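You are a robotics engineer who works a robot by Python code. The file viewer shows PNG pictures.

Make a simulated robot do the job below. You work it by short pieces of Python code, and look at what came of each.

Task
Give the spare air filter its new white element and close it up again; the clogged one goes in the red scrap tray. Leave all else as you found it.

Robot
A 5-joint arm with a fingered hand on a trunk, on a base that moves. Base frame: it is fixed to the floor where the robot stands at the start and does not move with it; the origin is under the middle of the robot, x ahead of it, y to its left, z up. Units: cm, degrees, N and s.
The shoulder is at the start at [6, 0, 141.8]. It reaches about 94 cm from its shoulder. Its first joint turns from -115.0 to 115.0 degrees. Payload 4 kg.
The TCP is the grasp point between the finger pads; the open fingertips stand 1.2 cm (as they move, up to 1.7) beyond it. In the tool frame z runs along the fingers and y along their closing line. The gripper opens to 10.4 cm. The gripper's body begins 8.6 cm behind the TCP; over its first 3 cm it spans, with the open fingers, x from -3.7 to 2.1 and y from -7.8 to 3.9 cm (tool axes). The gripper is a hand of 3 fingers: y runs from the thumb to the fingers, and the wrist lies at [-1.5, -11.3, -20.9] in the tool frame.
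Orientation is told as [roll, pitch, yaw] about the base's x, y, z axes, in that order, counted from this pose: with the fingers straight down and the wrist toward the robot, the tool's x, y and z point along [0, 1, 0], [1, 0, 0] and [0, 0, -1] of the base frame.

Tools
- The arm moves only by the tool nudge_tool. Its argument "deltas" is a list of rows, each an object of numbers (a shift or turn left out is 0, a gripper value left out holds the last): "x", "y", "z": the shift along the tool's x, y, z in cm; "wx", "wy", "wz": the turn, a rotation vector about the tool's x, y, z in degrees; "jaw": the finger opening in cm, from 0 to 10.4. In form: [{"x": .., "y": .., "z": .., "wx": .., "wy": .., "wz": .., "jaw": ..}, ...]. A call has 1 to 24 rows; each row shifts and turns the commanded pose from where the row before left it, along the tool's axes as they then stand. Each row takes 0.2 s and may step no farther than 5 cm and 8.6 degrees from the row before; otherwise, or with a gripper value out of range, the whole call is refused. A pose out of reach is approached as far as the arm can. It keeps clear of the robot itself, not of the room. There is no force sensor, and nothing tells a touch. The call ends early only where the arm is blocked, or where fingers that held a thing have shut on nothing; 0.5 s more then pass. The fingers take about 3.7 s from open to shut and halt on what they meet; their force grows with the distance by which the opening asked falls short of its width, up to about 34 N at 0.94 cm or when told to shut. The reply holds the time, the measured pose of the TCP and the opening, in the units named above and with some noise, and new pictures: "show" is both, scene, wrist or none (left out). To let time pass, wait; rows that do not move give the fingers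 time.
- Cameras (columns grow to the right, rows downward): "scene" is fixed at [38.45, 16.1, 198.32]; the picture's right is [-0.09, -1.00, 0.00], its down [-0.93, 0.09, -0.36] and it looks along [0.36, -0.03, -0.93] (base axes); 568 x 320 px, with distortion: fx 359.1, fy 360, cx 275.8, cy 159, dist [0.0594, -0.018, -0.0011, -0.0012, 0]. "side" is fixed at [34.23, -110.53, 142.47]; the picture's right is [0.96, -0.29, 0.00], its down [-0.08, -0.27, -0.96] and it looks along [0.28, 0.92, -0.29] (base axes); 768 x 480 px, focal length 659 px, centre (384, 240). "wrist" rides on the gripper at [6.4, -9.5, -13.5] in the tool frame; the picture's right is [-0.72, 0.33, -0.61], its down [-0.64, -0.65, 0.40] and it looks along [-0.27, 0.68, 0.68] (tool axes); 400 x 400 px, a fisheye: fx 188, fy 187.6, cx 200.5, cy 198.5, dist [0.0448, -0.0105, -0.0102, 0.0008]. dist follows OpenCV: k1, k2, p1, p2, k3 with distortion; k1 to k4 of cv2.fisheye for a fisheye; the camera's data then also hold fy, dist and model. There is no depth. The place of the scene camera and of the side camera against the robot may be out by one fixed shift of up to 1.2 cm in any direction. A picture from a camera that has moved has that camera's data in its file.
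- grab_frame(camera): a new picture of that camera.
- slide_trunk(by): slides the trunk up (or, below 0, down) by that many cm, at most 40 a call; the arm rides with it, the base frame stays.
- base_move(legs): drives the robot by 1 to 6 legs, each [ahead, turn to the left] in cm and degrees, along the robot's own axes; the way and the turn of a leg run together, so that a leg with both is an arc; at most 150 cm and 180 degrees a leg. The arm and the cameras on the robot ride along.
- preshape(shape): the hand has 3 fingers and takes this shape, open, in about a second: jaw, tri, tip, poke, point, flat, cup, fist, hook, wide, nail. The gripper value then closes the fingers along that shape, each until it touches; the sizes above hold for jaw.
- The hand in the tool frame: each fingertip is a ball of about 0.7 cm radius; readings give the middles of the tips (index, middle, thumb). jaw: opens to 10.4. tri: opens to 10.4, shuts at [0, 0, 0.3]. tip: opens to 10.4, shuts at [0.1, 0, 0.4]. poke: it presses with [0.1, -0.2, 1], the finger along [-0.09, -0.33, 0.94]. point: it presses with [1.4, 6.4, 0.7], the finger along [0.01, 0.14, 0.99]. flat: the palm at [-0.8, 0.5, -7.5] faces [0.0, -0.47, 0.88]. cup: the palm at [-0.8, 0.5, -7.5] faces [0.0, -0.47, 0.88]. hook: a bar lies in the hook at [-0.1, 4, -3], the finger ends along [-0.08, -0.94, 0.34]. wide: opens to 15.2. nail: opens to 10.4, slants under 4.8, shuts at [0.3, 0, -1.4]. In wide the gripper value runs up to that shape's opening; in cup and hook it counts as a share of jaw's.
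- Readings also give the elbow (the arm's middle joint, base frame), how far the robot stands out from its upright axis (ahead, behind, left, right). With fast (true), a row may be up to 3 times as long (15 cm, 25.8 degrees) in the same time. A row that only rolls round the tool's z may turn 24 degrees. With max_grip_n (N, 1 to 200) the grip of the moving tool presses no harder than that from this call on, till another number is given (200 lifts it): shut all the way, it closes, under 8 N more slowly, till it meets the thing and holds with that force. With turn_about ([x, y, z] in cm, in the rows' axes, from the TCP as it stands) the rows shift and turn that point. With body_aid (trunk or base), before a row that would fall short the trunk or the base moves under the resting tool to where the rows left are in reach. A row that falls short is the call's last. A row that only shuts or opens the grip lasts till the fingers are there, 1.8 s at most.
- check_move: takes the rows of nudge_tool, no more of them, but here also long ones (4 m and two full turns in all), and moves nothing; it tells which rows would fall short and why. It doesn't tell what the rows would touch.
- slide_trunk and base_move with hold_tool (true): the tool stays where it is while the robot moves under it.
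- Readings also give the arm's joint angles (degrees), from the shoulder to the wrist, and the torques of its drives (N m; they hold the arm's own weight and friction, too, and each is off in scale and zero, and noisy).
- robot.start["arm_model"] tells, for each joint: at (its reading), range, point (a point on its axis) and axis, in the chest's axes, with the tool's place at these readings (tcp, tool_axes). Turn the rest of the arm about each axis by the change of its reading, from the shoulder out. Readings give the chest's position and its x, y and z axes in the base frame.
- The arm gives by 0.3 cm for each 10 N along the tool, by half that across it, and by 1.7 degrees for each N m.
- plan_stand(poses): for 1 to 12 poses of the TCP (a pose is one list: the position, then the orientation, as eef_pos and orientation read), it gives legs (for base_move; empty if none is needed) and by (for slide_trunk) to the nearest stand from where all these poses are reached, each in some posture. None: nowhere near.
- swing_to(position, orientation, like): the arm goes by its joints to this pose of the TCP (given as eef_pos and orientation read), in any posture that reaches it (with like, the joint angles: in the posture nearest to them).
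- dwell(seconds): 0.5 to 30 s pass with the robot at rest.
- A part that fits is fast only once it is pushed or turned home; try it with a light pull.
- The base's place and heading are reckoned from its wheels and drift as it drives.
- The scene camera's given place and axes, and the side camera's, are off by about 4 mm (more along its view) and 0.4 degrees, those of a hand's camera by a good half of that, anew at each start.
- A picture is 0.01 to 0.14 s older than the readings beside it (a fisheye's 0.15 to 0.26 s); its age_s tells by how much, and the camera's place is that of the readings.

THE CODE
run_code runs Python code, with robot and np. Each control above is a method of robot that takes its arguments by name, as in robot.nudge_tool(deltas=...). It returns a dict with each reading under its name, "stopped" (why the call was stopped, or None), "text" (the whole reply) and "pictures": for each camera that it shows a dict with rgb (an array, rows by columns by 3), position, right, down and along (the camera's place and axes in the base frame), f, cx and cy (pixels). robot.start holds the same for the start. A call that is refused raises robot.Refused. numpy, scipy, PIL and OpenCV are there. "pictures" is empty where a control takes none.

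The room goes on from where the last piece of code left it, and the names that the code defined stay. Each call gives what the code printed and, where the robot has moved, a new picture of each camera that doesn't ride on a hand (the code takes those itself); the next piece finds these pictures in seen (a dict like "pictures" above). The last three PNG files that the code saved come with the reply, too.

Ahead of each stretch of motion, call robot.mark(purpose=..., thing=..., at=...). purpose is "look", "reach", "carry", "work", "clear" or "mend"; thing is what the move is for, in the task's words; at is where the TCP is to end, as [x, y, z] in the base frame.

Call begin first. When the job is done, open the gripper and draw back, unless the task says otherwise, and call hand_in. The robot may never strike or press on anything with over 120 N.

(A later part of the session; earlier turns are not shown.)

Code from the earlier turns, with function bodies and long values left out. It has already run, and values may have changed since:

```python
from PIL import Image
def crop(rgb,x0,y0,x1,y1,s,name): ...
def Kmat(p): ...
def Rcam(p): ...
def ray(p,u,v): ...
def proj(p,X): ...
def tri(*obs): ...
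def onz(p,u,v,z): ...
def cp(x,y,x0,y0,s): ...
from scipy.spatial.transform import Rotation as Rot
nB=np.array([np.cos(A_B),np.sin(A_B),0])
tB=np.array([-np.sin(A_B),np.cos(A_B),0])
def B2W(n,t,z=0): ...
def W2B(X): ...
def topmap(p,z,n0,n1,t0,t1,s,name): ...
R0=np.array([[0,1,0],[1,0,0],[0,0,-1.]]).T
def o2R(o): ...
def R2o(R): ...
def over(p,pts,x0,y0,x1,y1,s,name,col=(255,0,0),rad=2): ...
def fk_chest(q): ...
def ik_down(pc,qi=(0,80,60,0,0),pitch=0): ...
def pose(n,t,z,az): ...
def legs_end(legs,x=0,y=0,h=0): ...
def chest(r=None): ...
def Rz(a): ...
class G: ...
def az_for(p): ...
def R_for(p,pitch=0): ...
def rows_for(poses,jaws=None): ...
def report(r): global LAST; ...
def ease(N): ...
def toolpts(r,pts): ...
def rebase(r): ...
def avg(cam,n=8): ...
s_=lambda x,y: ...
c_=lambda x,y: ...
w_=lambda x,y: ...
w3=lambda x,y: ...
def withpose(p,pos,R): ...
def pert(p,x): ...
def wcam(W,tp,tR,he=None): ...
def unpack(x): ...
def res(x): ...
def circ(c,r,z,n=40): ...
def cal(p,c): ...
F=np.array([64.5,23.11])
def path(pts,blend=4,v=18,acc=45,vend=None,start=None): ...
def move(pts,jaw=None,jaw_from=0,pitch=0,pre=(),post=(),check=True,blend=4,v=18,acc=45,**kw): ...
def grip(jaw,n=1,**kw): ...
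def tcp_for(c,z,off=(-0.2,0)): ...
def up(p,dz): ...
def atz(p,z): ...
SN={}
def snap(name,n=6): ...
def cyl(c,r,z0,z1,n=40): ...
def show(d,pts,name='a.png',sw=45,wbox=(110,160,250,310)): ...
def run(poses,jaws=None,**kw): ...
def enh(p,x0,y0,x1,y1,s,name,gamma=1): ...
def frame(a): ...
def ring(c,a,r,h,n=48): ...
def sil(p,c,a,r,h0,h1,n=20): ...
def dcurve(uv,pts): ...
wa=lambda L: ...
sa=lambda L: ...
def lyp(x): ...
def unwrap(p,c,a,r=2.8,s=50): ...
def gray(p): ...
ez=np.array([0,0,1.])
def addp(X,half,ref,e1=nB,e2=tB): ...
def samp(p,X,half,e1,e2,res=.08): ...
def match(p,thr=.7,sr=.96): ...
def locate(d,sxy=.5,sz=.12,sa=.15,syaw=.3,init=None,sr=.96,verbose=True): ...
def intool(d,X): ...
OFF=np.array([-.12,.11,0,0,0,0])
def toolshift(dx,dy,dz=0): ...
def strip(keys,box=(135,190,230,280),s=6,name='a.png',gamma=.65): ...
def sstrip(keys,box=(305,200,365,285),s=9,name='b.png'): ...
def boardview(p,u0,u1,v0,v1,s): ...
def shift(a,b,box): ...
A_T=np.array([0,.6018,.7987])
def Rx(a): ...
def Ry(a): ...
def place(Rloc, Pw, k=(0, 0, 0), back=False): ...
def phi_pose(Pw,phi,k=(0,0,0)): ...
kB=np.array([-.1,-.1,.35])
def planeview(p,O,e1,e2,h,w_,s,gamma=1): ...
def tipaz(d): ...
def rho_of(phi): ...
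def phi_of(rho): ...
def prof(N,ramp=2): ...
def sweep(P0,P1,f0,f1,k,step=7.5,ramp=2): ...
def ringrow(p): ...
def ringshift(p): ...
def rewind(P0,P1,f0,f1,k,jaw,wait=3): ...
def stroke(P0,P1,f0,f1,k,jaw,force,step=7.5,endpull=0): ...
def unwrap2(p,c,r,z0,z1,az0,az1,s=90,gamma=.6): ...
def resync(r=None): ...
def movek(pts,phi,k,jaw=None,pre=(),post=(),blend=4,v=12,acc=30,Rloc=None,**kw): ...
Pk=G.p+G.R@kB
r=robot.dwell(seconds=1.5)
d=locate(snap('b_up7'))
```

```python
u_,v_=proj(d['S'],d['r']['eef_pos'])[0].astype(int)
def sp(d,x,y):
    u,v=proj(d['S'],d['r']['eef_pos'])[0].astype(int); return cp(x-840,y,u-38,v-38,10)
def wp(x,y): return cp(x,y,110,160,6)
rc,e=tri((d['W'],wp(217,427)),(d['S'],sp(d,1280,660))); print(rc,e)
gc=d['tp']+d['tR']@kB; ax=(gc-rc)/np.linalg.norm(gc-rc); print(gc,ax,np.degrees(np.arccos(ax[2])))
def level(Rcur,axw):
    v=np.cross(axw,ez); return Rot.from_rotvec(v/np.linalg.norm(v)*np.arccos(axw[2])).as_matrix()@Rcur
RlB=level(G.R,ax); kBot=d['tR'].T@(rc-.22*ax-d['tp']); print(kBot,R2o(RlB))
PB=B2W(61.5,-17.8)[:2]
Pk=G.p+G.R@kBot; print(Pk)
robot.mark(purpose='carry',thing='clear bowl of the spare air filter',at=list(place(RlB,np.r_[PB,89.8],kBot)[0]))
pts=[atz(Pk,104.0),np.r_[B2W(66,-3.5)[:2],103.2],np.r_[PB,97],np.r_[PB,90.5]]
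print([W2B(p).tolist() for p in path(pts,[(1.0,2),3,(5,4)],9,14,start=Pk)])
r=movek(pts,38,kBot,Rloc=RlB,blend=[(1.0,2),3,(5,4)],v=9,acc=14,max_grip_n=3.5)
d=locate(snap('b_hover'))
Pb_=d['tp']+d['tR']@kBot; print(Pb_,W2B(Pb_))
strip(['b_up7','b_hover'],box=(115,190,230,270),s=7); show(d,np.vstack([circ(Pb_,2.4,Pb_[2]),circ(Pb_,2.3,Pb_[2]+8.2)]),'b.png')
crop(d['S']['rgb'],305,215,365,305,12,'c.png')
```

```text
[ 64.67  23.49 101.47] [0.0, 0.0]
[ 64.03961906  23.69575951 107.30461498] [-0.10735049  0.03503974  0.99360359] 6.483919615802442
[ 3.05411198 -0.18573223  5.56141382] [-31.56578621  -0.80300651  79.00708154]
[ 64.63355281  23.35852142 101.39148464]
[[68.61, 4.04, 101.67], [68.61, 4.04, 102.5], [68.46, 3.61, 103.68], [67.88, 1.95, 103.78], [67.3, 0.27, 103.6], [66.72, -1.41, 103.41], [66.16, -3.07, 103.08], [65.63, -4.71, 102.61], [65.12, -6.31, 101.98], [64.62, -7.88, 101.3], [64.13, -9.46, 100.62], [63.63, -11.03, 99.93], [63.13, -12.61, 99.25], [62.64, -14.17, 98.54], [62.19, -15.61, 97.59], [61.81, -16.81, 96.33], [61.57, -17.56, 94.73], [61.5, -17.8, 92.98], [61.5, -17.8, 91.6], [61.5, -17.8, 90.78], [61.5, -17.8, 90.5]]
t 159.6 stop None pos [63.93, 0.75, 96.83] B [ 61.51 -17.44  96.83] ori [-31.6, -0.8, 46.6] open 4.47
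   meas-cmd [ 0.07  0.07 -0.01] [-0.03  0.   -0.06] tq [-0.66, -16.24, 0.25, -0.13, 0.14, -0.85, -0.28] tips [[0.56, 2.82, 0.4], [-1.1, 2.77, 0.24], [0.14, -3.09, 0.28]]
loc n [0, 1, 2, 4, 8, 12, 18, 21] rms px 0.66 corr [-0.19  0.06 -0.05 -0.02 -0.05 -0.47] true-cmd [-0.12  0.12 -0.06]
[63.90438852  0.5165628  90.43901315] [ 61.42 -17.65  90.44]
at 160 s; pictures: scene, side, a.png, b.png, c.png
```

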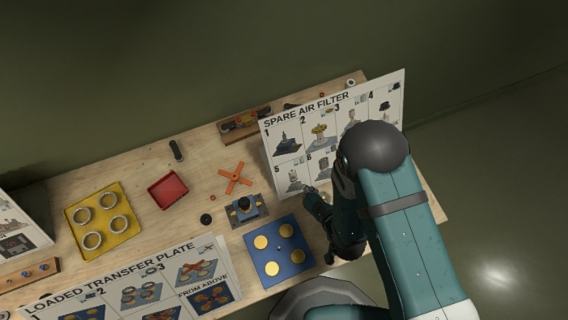

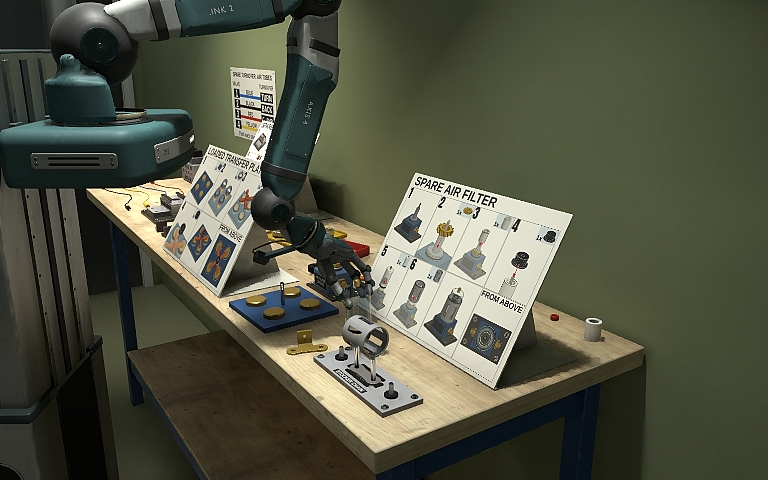

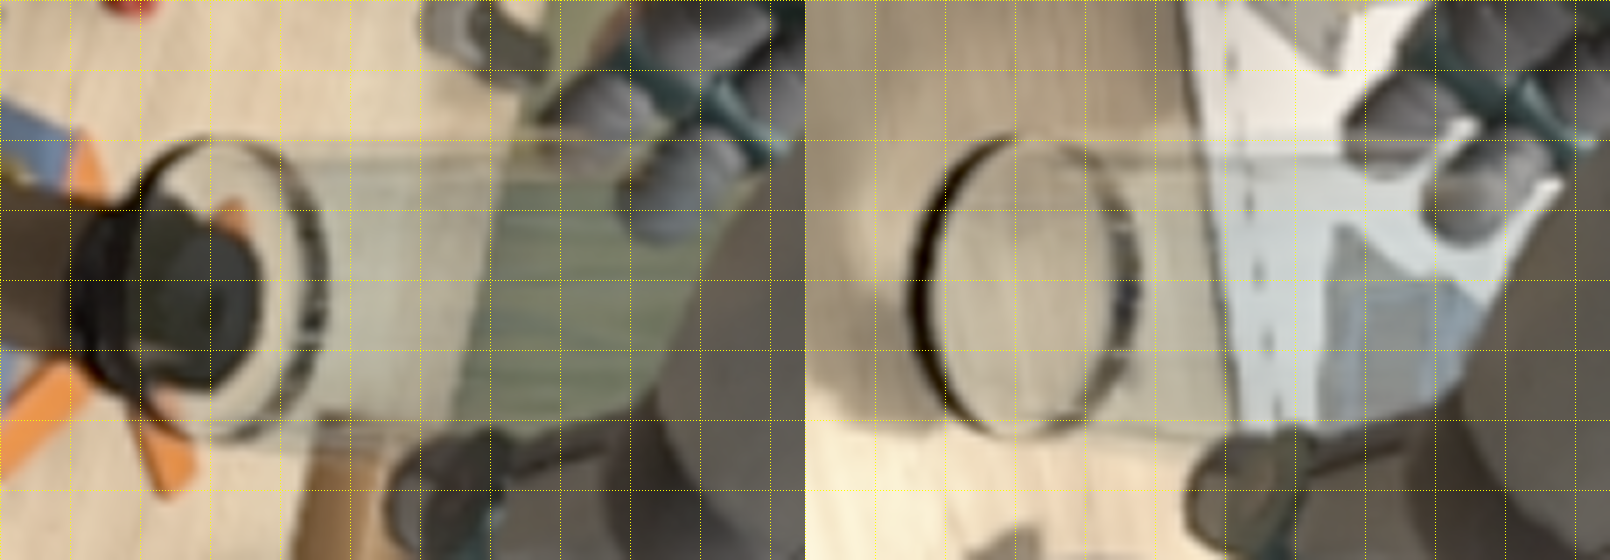

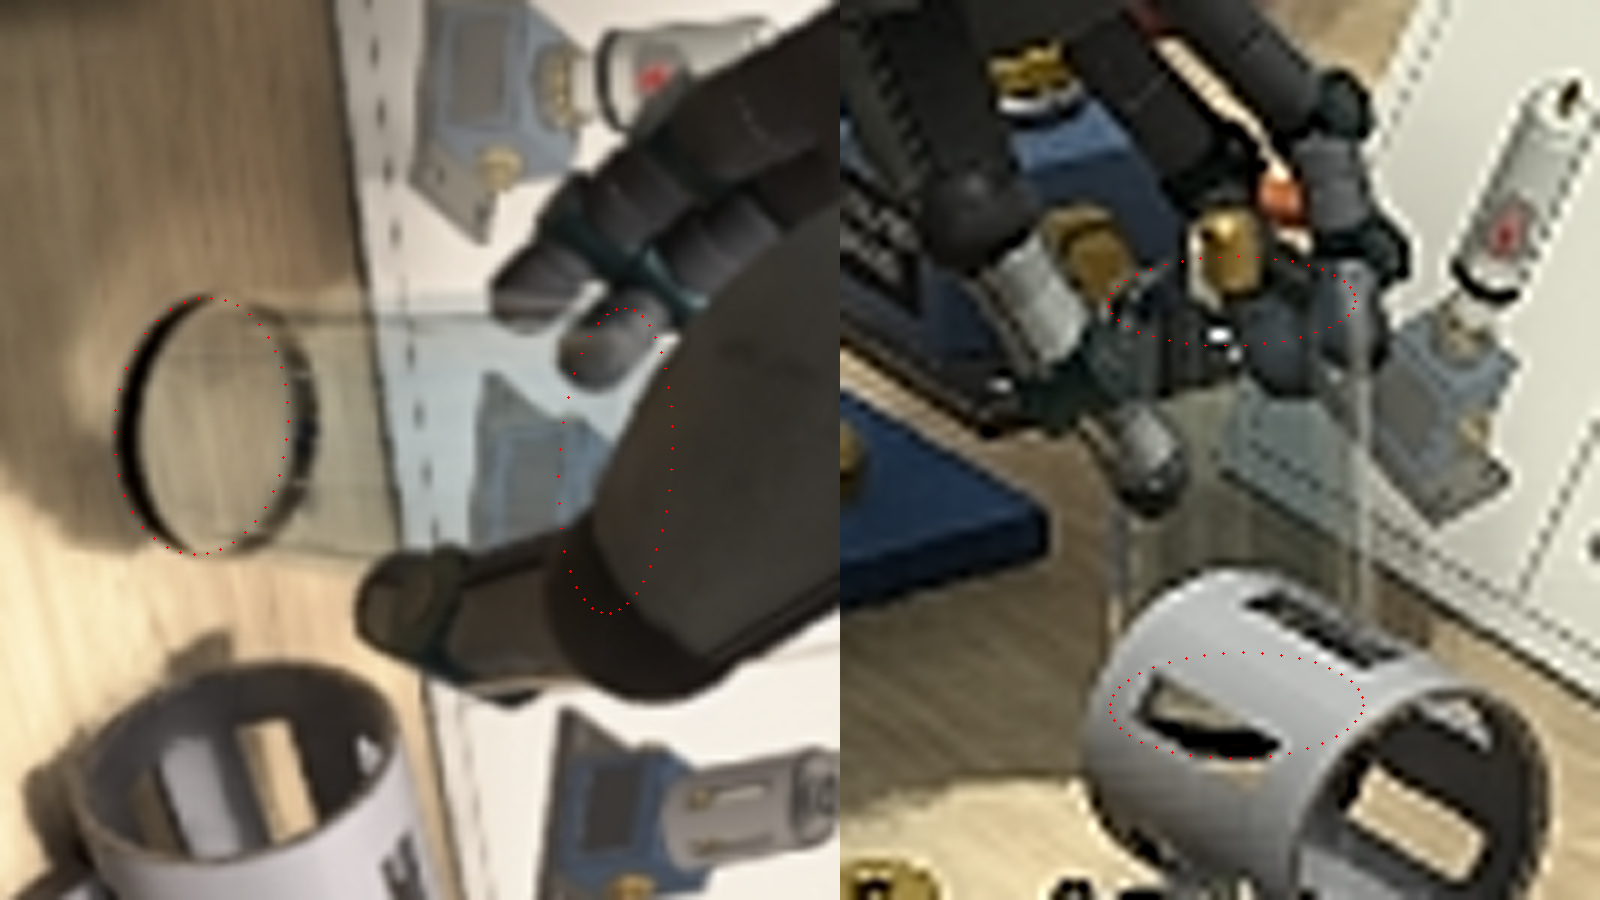

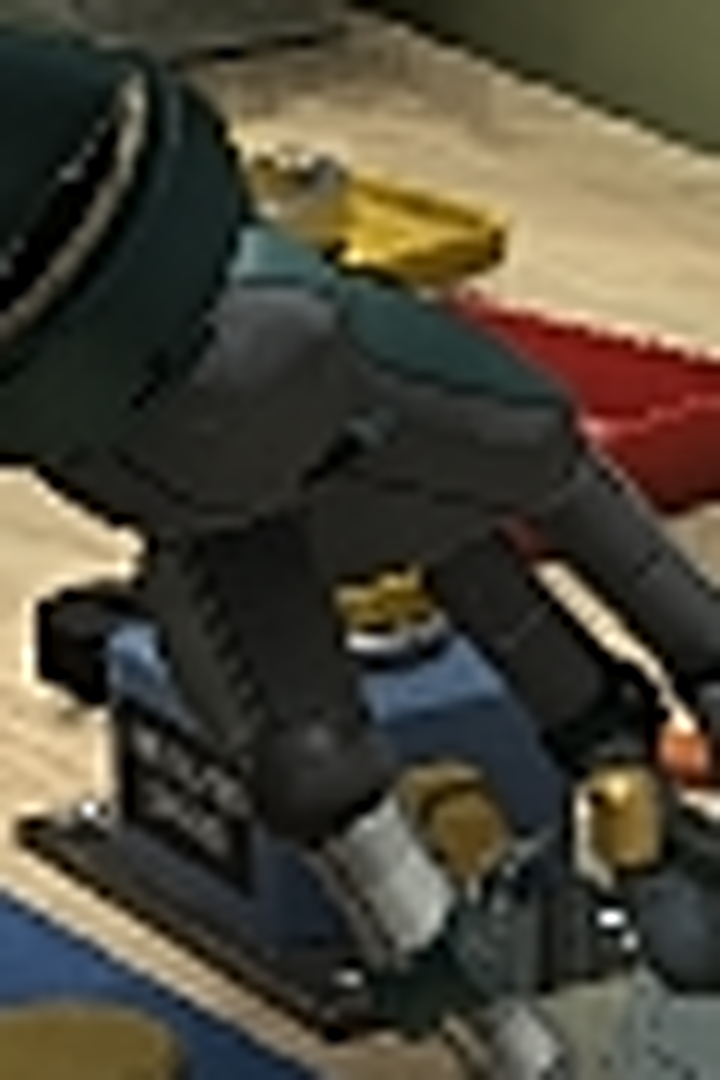

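```python
r=movek([np.r_[PB,89.65]],38,kBot,Rloc=RlB,v=2,post=[None])
d=locate(snap('b_set'))
robot.mark(purpose='clear',thing='clear bowl of the spare air filter',at=list(up(G.p,7)))
r=grip(6.6)
d=locate(snap('b_rel'))
strip(['b_hover','b_set','b_rel'],box=(115,190,230,270),s=5)
enh(SN['b_rel']['W'],95,262,195,345,13,'b.png',.8); enh(SN['b_hover']['W'],95,262,195,345,13,'c.png',.8)
```

```text
t 160.5 stop None pos [64.09, 0.68, 96.13] B [ 61.64 -17.55  96.13] ori [-31.6, -0.9, 46.6] open 4.46
   meas-cmd [ 0.23 -0.    0.14] [-0.03 -0.1  -0.06] tq [-0.95, -14.3, 0.34, 1.43, 0.15, -0.03, -0.13] tips [[0.55, 2.76, 0.27], [-1.1, 2.77, 0.24], [-0.01, -3.08, 0.26]]
loc n [0, 2, 4, 12, 18, 21] rms px 0.54 corr [-0.24  0.11 -0.06 -0.13 -0.01 -0.3 ] true-cmd [-0.01  0.11  0.08]
t 161.5 stop None pos [63.96, 0.69, 95.92] B [ 61.52 -17.5   95.92] ori [-31.4, -0.8, 46.6] open 6.56
   meas-cmd [ 0.1   0.01 -0.07] [ 0.17  0.   -0.06] tq [-0.57, -16.63, 0.31, 0.07, 0.12, -0.83, -0.19] tips [[0.58, 3.79, 0.41], [-1.16, 3.99, 0.35], [0.05, -4.08, 0.33]]
loc n [0, 1, 2, 4, 12, 18, 21] rms px 0.75 corr [-0.25  0.17 -0.02 -0.29 -0.03 -0.33] true-cmd [-0.15  0.18 -0.09]
at 162 s; pictures: scene, side, a.png, b.png, c.png
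```

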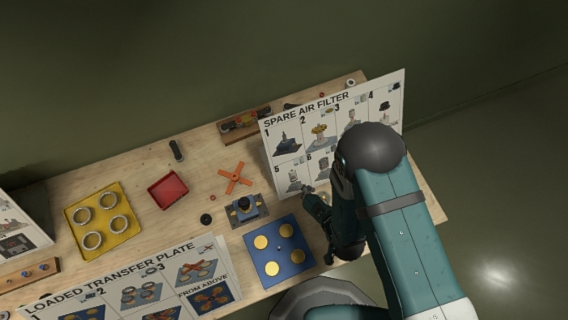

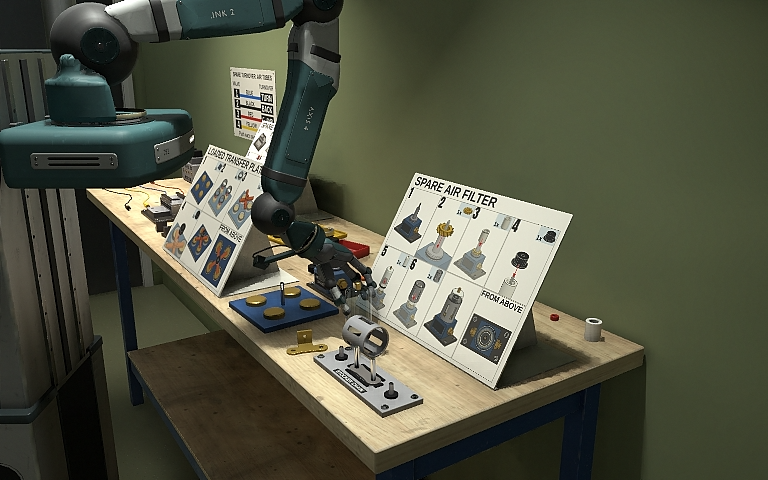

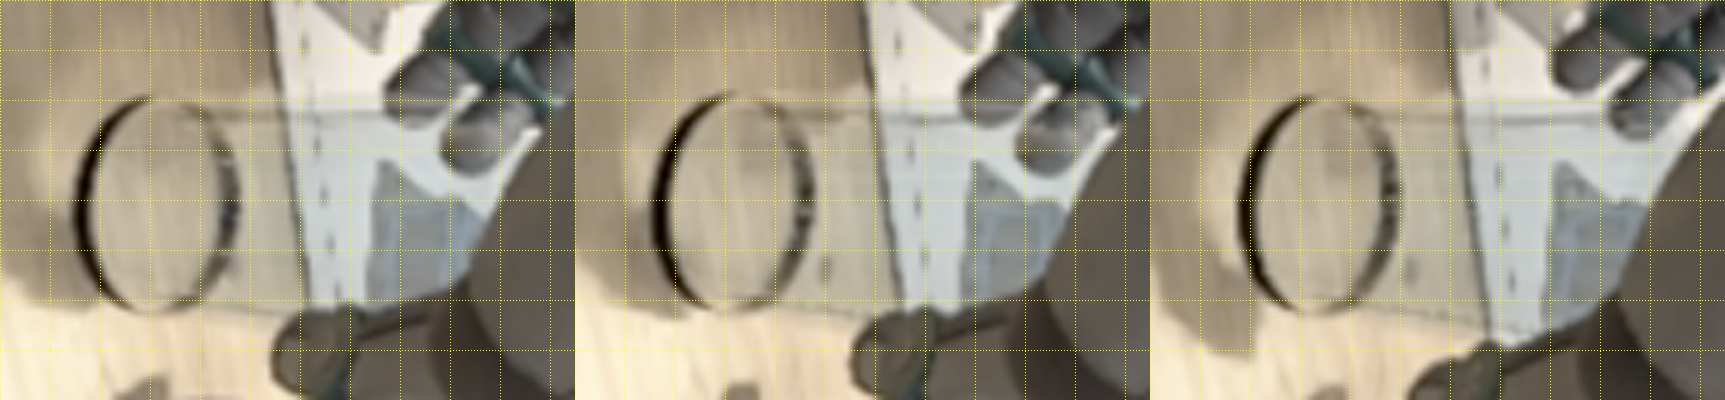

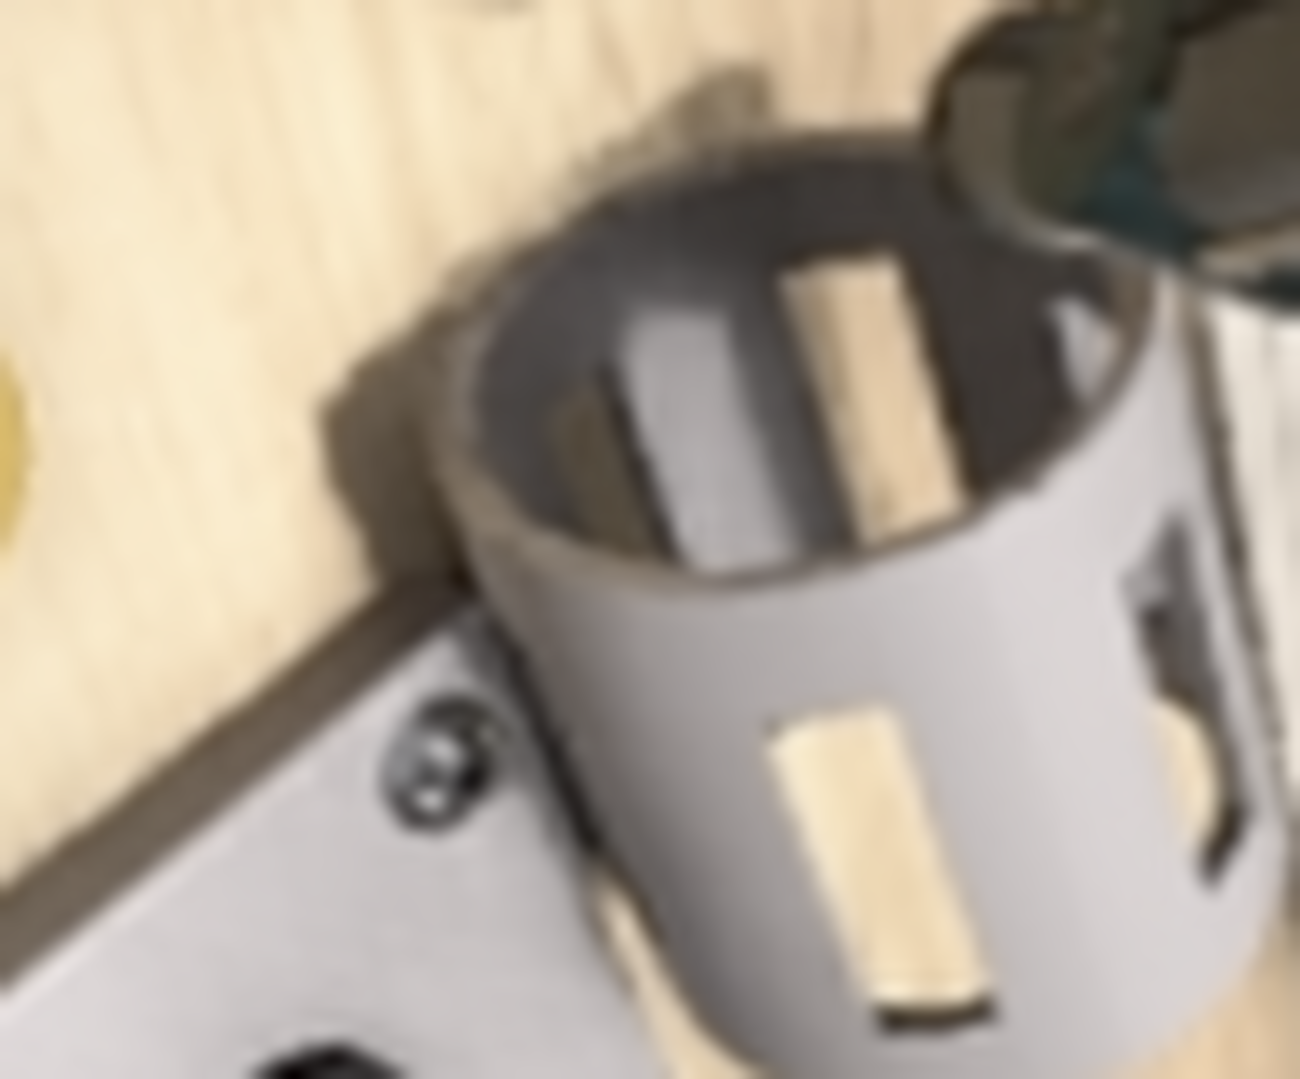

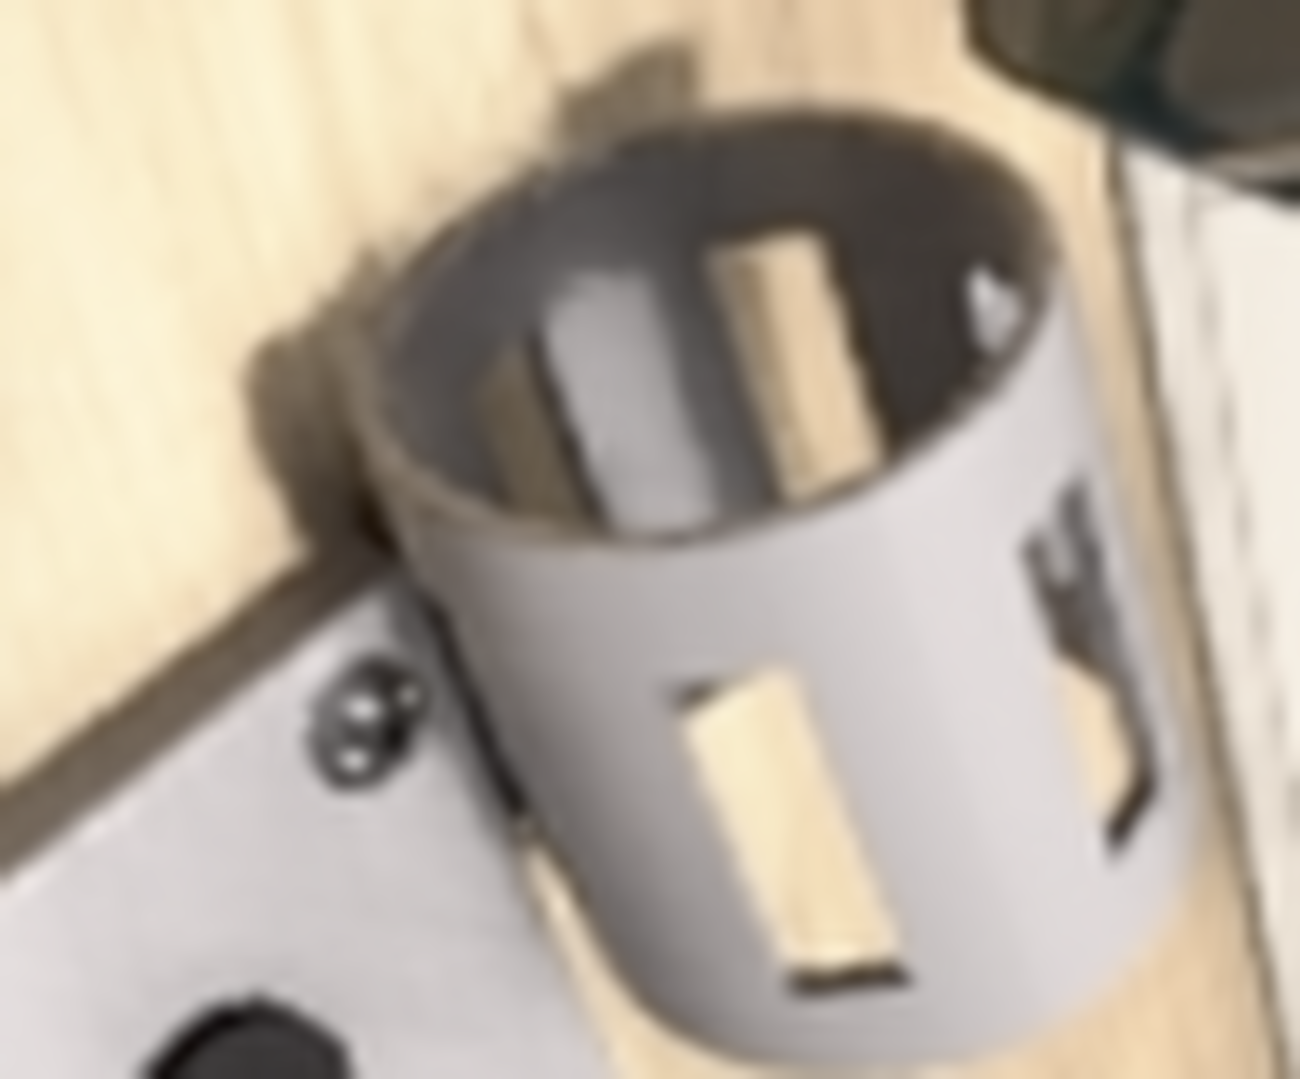

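```python
from scipy.spatial.transform import Slerp
def canon(R):
    a=R@A_T; return Rz(-np.degrees(np.arctan2(a[1],a[0])))@R
def plan_go(pts,Rend,k=(0,0,0),s0=0,s1=1,blend=4,v=12,acc=30):
    k=np.array(k,float); P0=G.p+G.R@k; ps=path(pts,blend,v,acc,start=P0); N=len(ps)
    sl=Slerp([0,1],Rot.from_matrix([canon(G.R),canon(Rend)]))
    dR=Rot.from_matrix(place(G.R,P0,k)[1].T@G.R).as_rotvec(); poses=[]
    for i,p in enumerate(ps):
        u=np.clip(((i+1)/N-s0)/(s1-s0),0,1); u=.5*u+.5*u*u*(3-2*u)
        R=place(sl(u).as_matrix(),p,k)[1]@Rot.from_rotvec(dR*(1-(i+1)/N)).as_matrix(); poses.append((p-R@k,R))
    return poses
def go(pts,Rend,k=(0,0,0),jaw=None,jaw_from=0,pre=(),post=(),s0=0,s1=1,blend=4,v=12,acc=30,**kw):
    poses=plan_go(pts,Rend,k,s0,s1,blend,v,acc); N=len(poses)
    jaws=list(pre)+[jaw if i>=jaw_from else None for i in range(N)]+list(post); poses=[(G.p,G.R)]*len(pre)+poses+[poses[-1]]*len(post)
    assert len(poses)<=24,len(poses)
    c=robot.check_move(deltas=rows_for(poses)); assert 'every row is in reach' in c['text'],c['text']
    return run(poses,jaws,**kw)
def Rphi(phi): return R0@Ry(-phi)
robot.mark(purpose='reach',thing='black baffle nut of the spare air filter',at=list(np.r_[F,101.4]))
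r=go([G.p+B2W(-1.2,2.0,9),np.r_[F,105.0]],Rphi(0),s0=.15,blend=[(3.5,6)],v=12,post=[None])
r=robot.preshape(shape='tip'); report(r); print(r['text'])
d=locate(snap('k_tip'))
show(d,np.vstack([cyl(F,1.3,100.2,101.7),circ(F,1.7,100.2),d['tp']+np.array(r['fingertips'])@d['tR'].T]))
```

```text
t 165.1 stop None pos [64.74, 23.16, 105.0] B [ 68.65   3.82 105.  ] ori [-0.1, 0.5, 34.8] open 6.61
   meas-cmd [0.24 0.05 0.  ] [-0.1  0.5  0.1] tq [-0.82, -17.63, 0.59, -3.97, 0.08, -0.69, -0.25] tips [[0.54, 3.93, 0.35], [-1.16, 3.99, 0.35], [0.05, -4.08, 0.33]]
t 166.0 stop None pos [64.74, 23.15, 104.99] B [ 68.65   3.81 104.99] ori [-0.1, 0.5, 34.8] open 9.74
   meas-cmd [ 0.24  0.04 -0.01] [-0.1  0.5  0.1] tq [-0.58, -17.75, 0.51, -3.64, 0.1, -0.7, -0.24] tips [[0.1, 5.75, 0.2], [-0.99, -0.29, -4.36], [-0.07, -5.86, 0.15]]
time_s: 166.0
eef_pos: [64.74, 23.15, 104.99]
orientation: [-0.1, 0.5, 34.8]
opening: 9.74
shape: tip
fingertips: [[0.1, 5.75, 0.2], [-0.99, -0.29, -4.36], [-0.07, -5.86, 0.15]]
joint angles: [-50.5, 51.0, 0.0, 118.8, 0.0, -26.3, -0.1]
joint torques: [-0.58, -17.75, 0.51, -3.64, 0.1, -0.7, -0.24]
elbow: [48.22, 9.86, 160.42]
trunk travel left (down, up): [-93.1, 5.9]
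robot x, y, heading: [18.79, -4.76, -15.7]
stands out: [41.3, 28.6, 45.1, 32.6]
chest position: [18.77, -4.8, 141.86]
chest axes: [[0.9618, -0.2738, 0.0], [0.2738, 0.9618, -0.0002], [0.0001, 0.0002, 1.0]]
loc n [0, 1, 3, 4, 8, 11, 12, 13, 14, 15, 16] rms px 0.35 corr [-0.11  0.03 -0.06  0.04 -0.05 -0.1 ] true-cmd [ 0.13  0.07 -0.07]
at 166 s; pictures: scene, side, a.png
```

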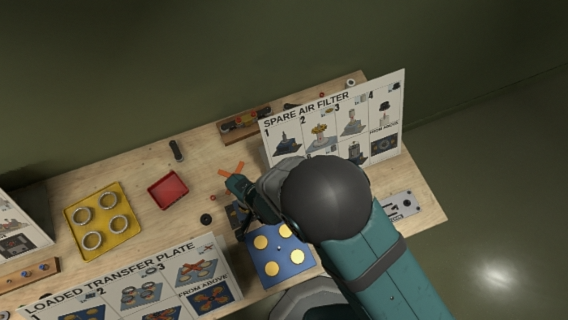

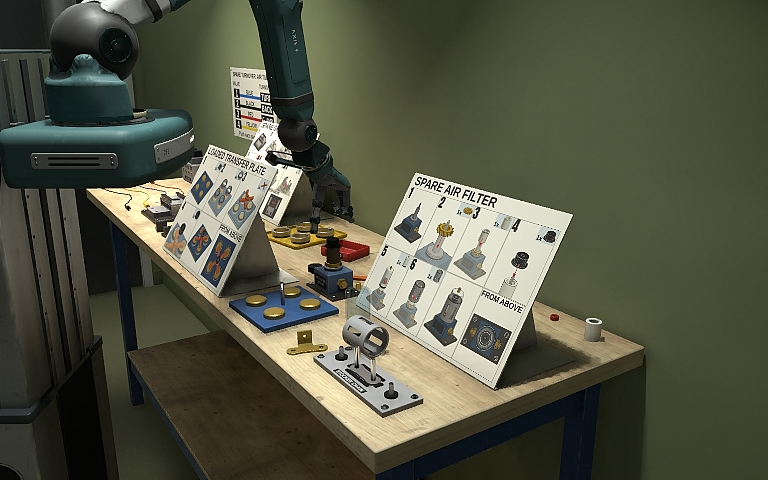

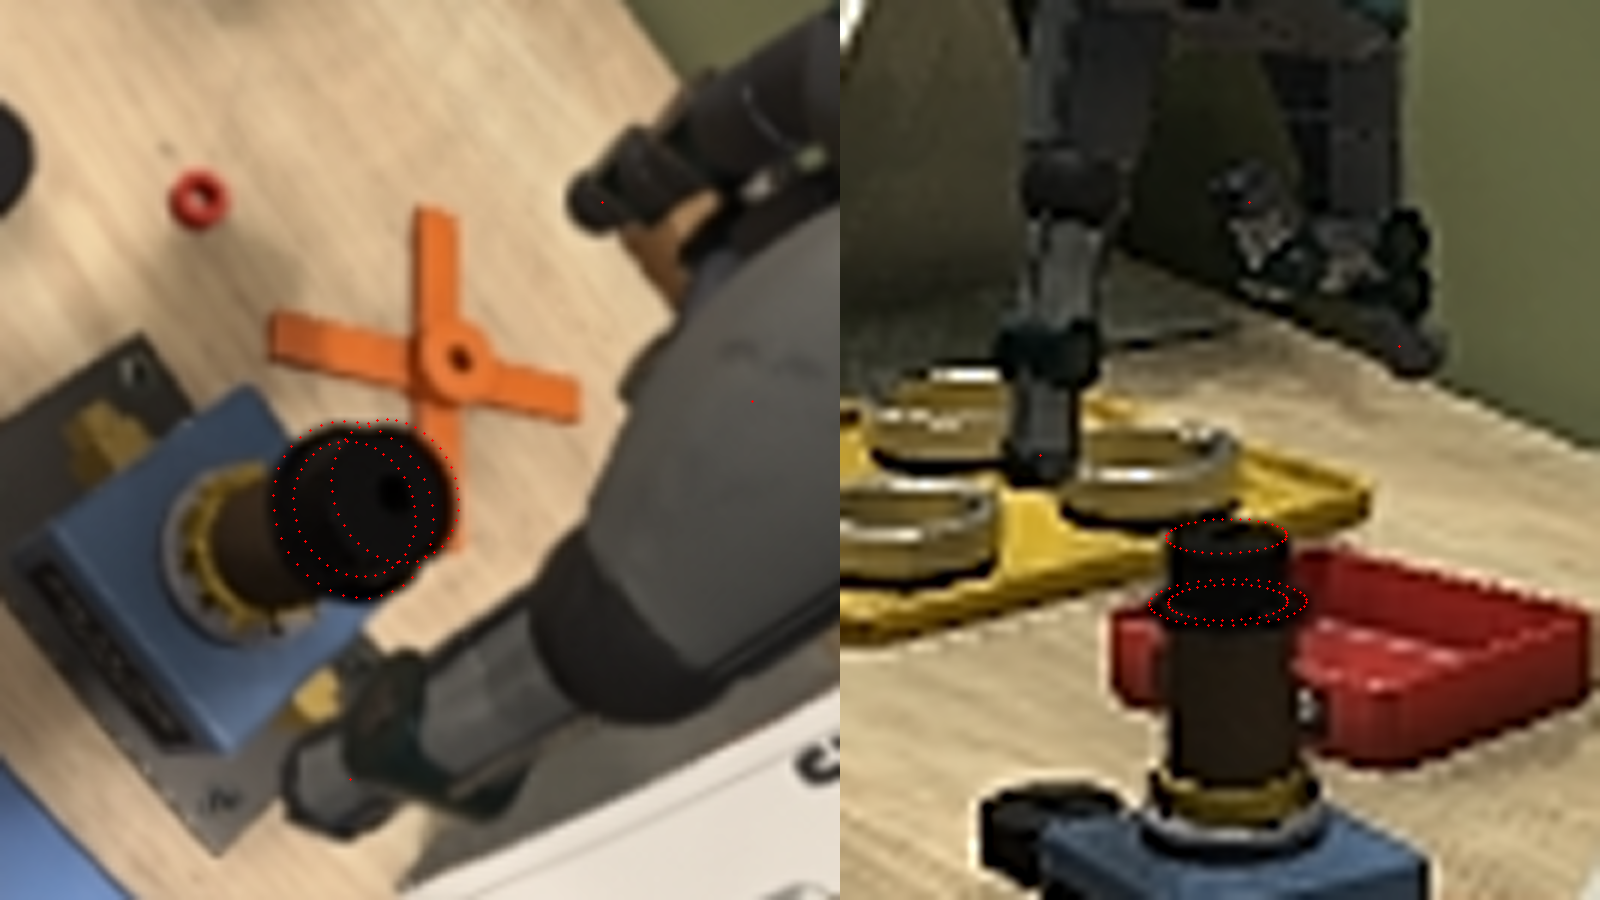

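```python
def sync(d):
    # take the pose found in the wrist picture as the present one
    G.p=d['tp'].copy(); G.R=d['tR'].copy()
G.sh=G.sh+OFF[:3]
sync(d)
kK=np.array([.03,-.08,.35]); K0=np.r_[F,100.98]
r=go([K0],Rphi(0),kK,jaw=4.2,v=2.2,post=[None])
d=locate(snap('k_open')); print(intool(d,K0))
show(d,np.vstack([cyl(F,1.3,100.2,101.7),circ(F,1.7,100.2),d['tp']+np.array(r['fingertips'])@d['tR'].T]))
enh(d['S'],330,270,400,350,12,'b.png',.8)
Image.fromarray(planeview(d['W'],np.r_[F,101.7],nB,-tB,2.5,2.5,150,.4)).save('c.png')
```

```text
t 168.6 stop None pos [64.71, 23.12, 101.3] B [ 68.61   3.79 101.3 ] ori [0.2, 0.1, 34.6] open 4.23
   meas-cmd [ 0.13 -0.01 -0.03] [0.2  0.1  0.12] tq [-0.82, -18.19, 0.43, -3.43, 0.12, -0.7, -0.23] tips [[-0.05, 2.81, 0.37], [-0.91, -0.38, -4.67], [-0.02, -2.94, 0.36]]
loc n [0, 1, 3, 4, 8, 11, 12, 13, 14, 15, 16] rms px 0.27 corr [-0.17  0.1  -0.01  0.04 -0.03 -0.19] true-cmd [-0.04  0.09 -0.04]
[-0.07 -0.1   0.31]
at 169 s; pictures: scene, side, a.png, b.png, c.png
```

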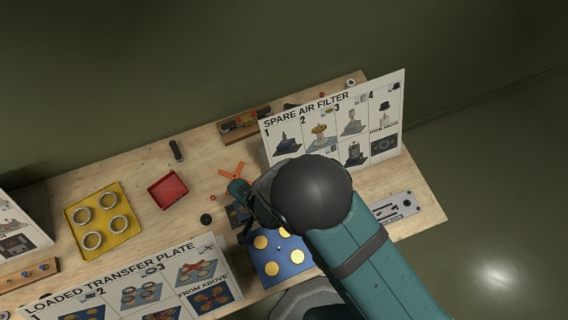

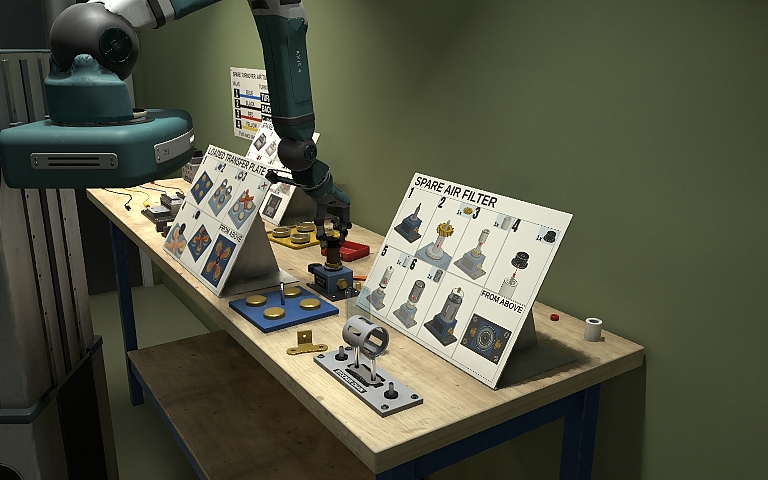

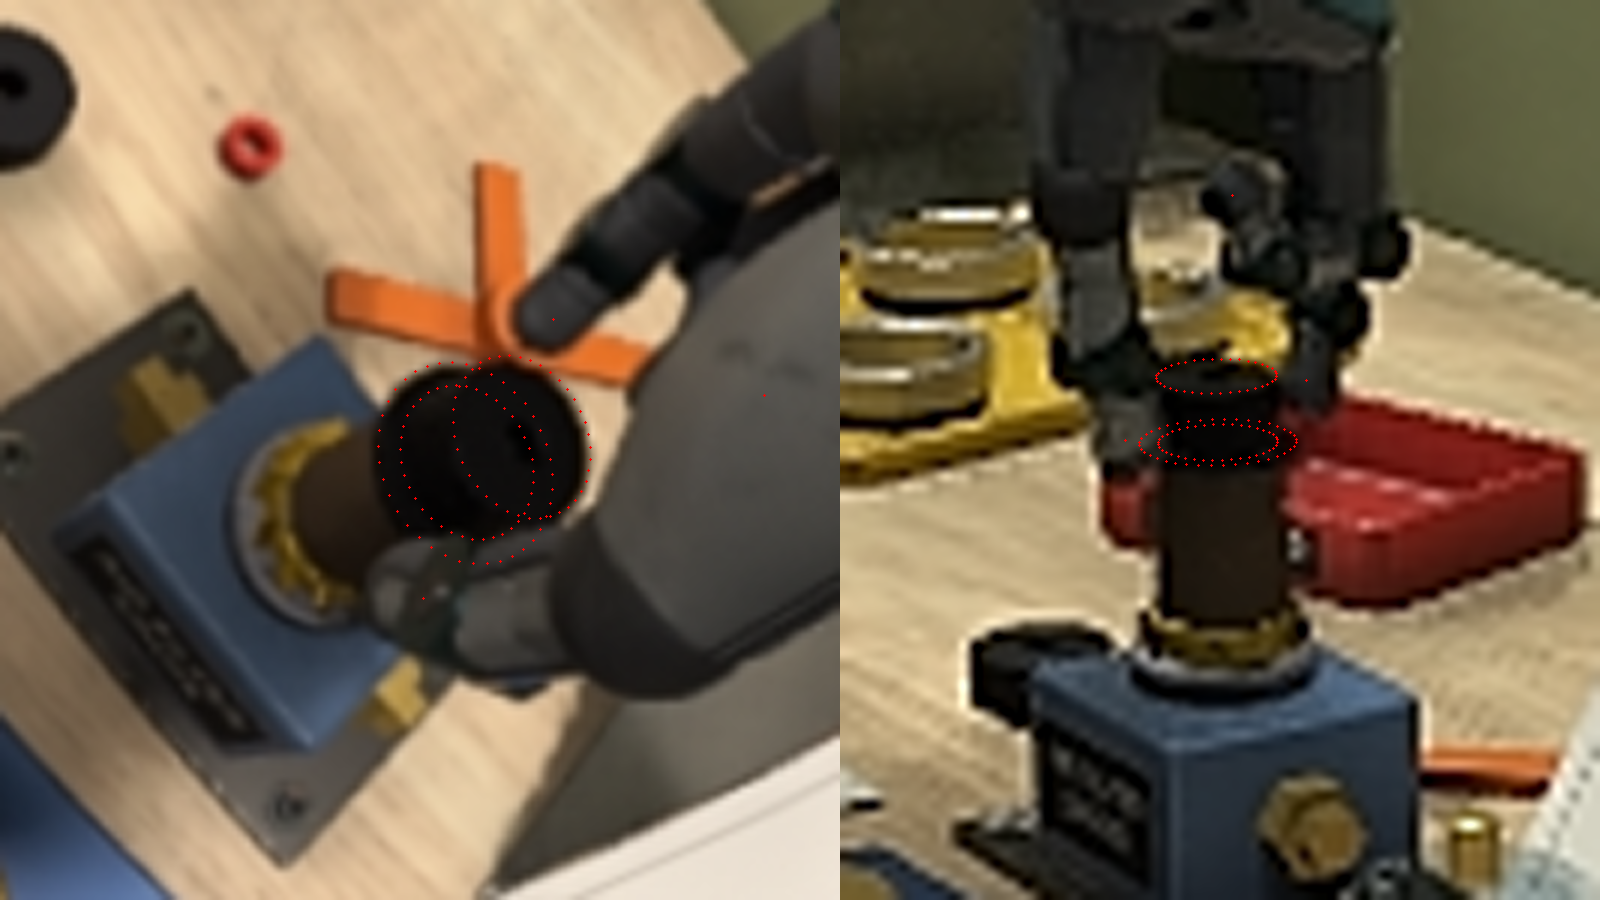

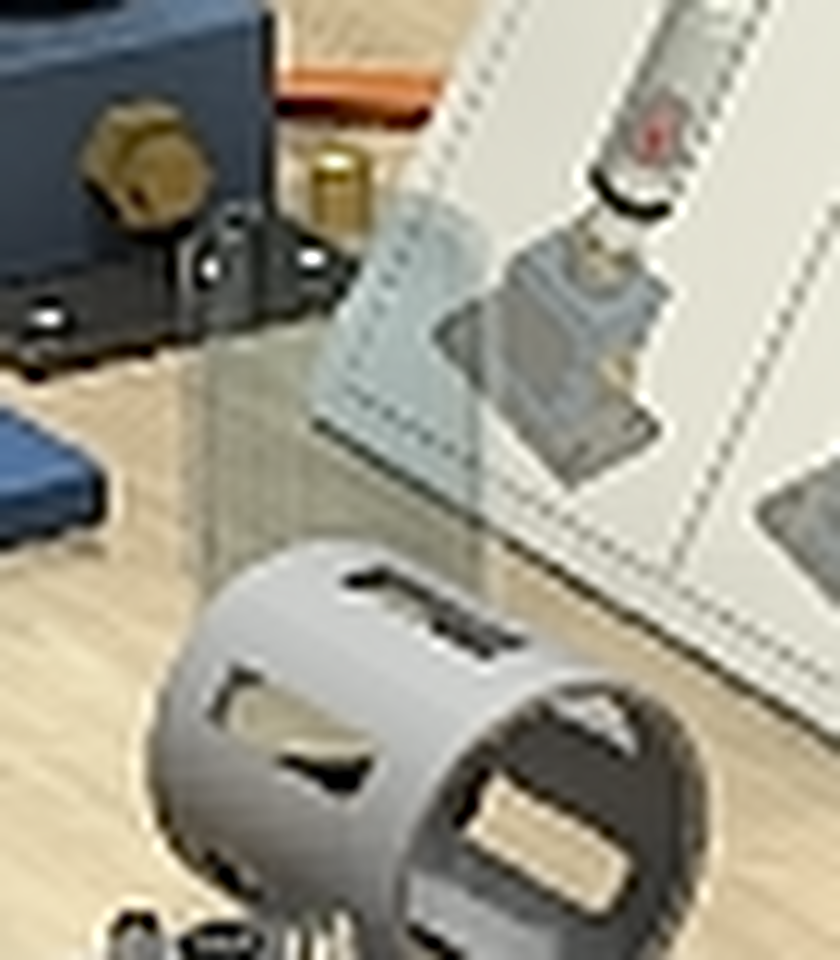

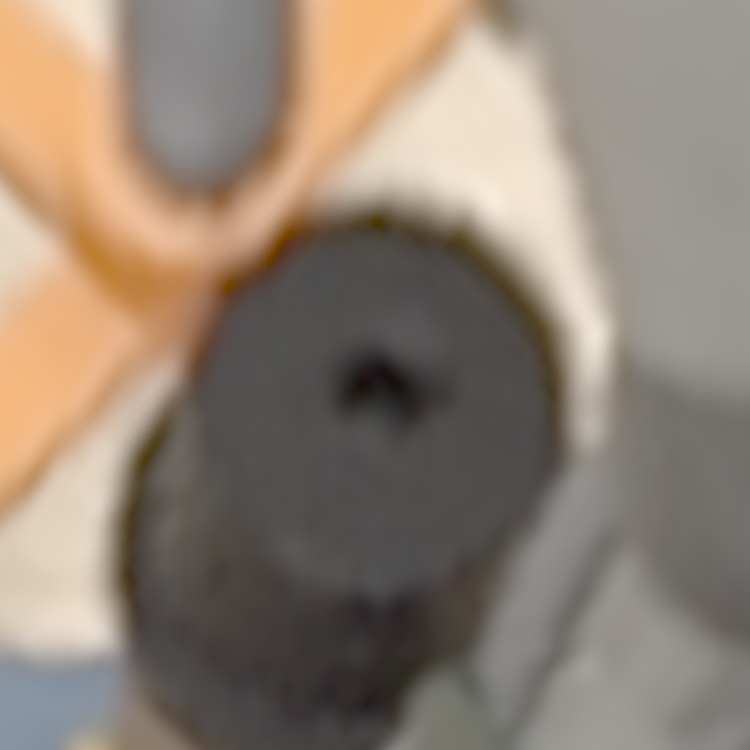

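```python
kK=np.array([0,-.08,.35]); K0=np.r_[F+[.02,-.06],100.92]
robot.mark(purpose='work',thing='black baffle nut of the spare air filter',at=list(up(G.p,.4)))
r=run([phi_pose(K0,0,kK)]*7,[1.7]*7,max_grip_n=9)
d=locate(snap('k_grip')); print(intool(d,np.r_[F,100.9]),tipaz(d))
r=run([phi_pose(up(K0,z_),0,kK) for z_ in (.1,.25,.35,.35)])
d=locate(snap('k_pull')); print(intool(d,np.r_[F,100.9]),tipaz(d))
strip(['k_grip','k_pull']); sstrip(['k_grip','k_pull'])
```

```text
t 170.5 stop None pos [64.69, 23.04, 101.46] B [ 68.57   3.72 101.46] ori [0.1, 0.1, 34.5] open 2.4
   meas-cmd [ 0.1  -0.06  0.19] [0.1  0.1  0.05] tq [-0.58, -17.59, 0.31, -3.92, 0.11, -0.94, -0.26] tips [[0.12, 1.61, 0.3], [-0.94, -0.24, -5.83], [-0.03, -2.12, 0.31]]
loc n [0, 1, 3, 4, 8, 11, 12, 13, 14, 15, 16] rms px 0.3 corr [-0.19  0.06 -0.07  0.04 -0.04 -0.15] true-cmd [-0.08  0.01  0.12]
[0.01 0.   0.49] (array([  38.4,  -69.4, -144.6]), array([1.61, 0.99, 2.12]), array([101.09, 107.22, 101.08]))
t 171.4 stop None pos [64.61, 22.9, 101.37] B [ 68.45   3.61 101.37] ori [0.0, 0.1, 34.5] open 2.37
   meas-cmd [ 0.02 -0.2  -0.25] [0.   0.1  0.05] tq [-0.81, -21.63, 0.06, -5.64, 0.14, -1.78, -0.12] tips [[0.06, 1.69, 0.3], [-0.94, -0.24, -5.83], [0.04, -1.97, 0.3]]
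loc n [0, 1, 3, 4, 8, 11, 12, 13, 14, 15, 16] rms px 0.26 corr [-0.14  0.24  0.05  0.06 -0.02 -0.08] true-cmd [-0.12  0.05 -0.2 ]
[-0.05  0.01  0.52] (array([  38. ,  -70.7, -148.1]), array([1.69, 0.93, 1.98]), array([101.12, 107.25, 101.13]))
at 171 s; pictures: scene, side, a.png, b.png
```

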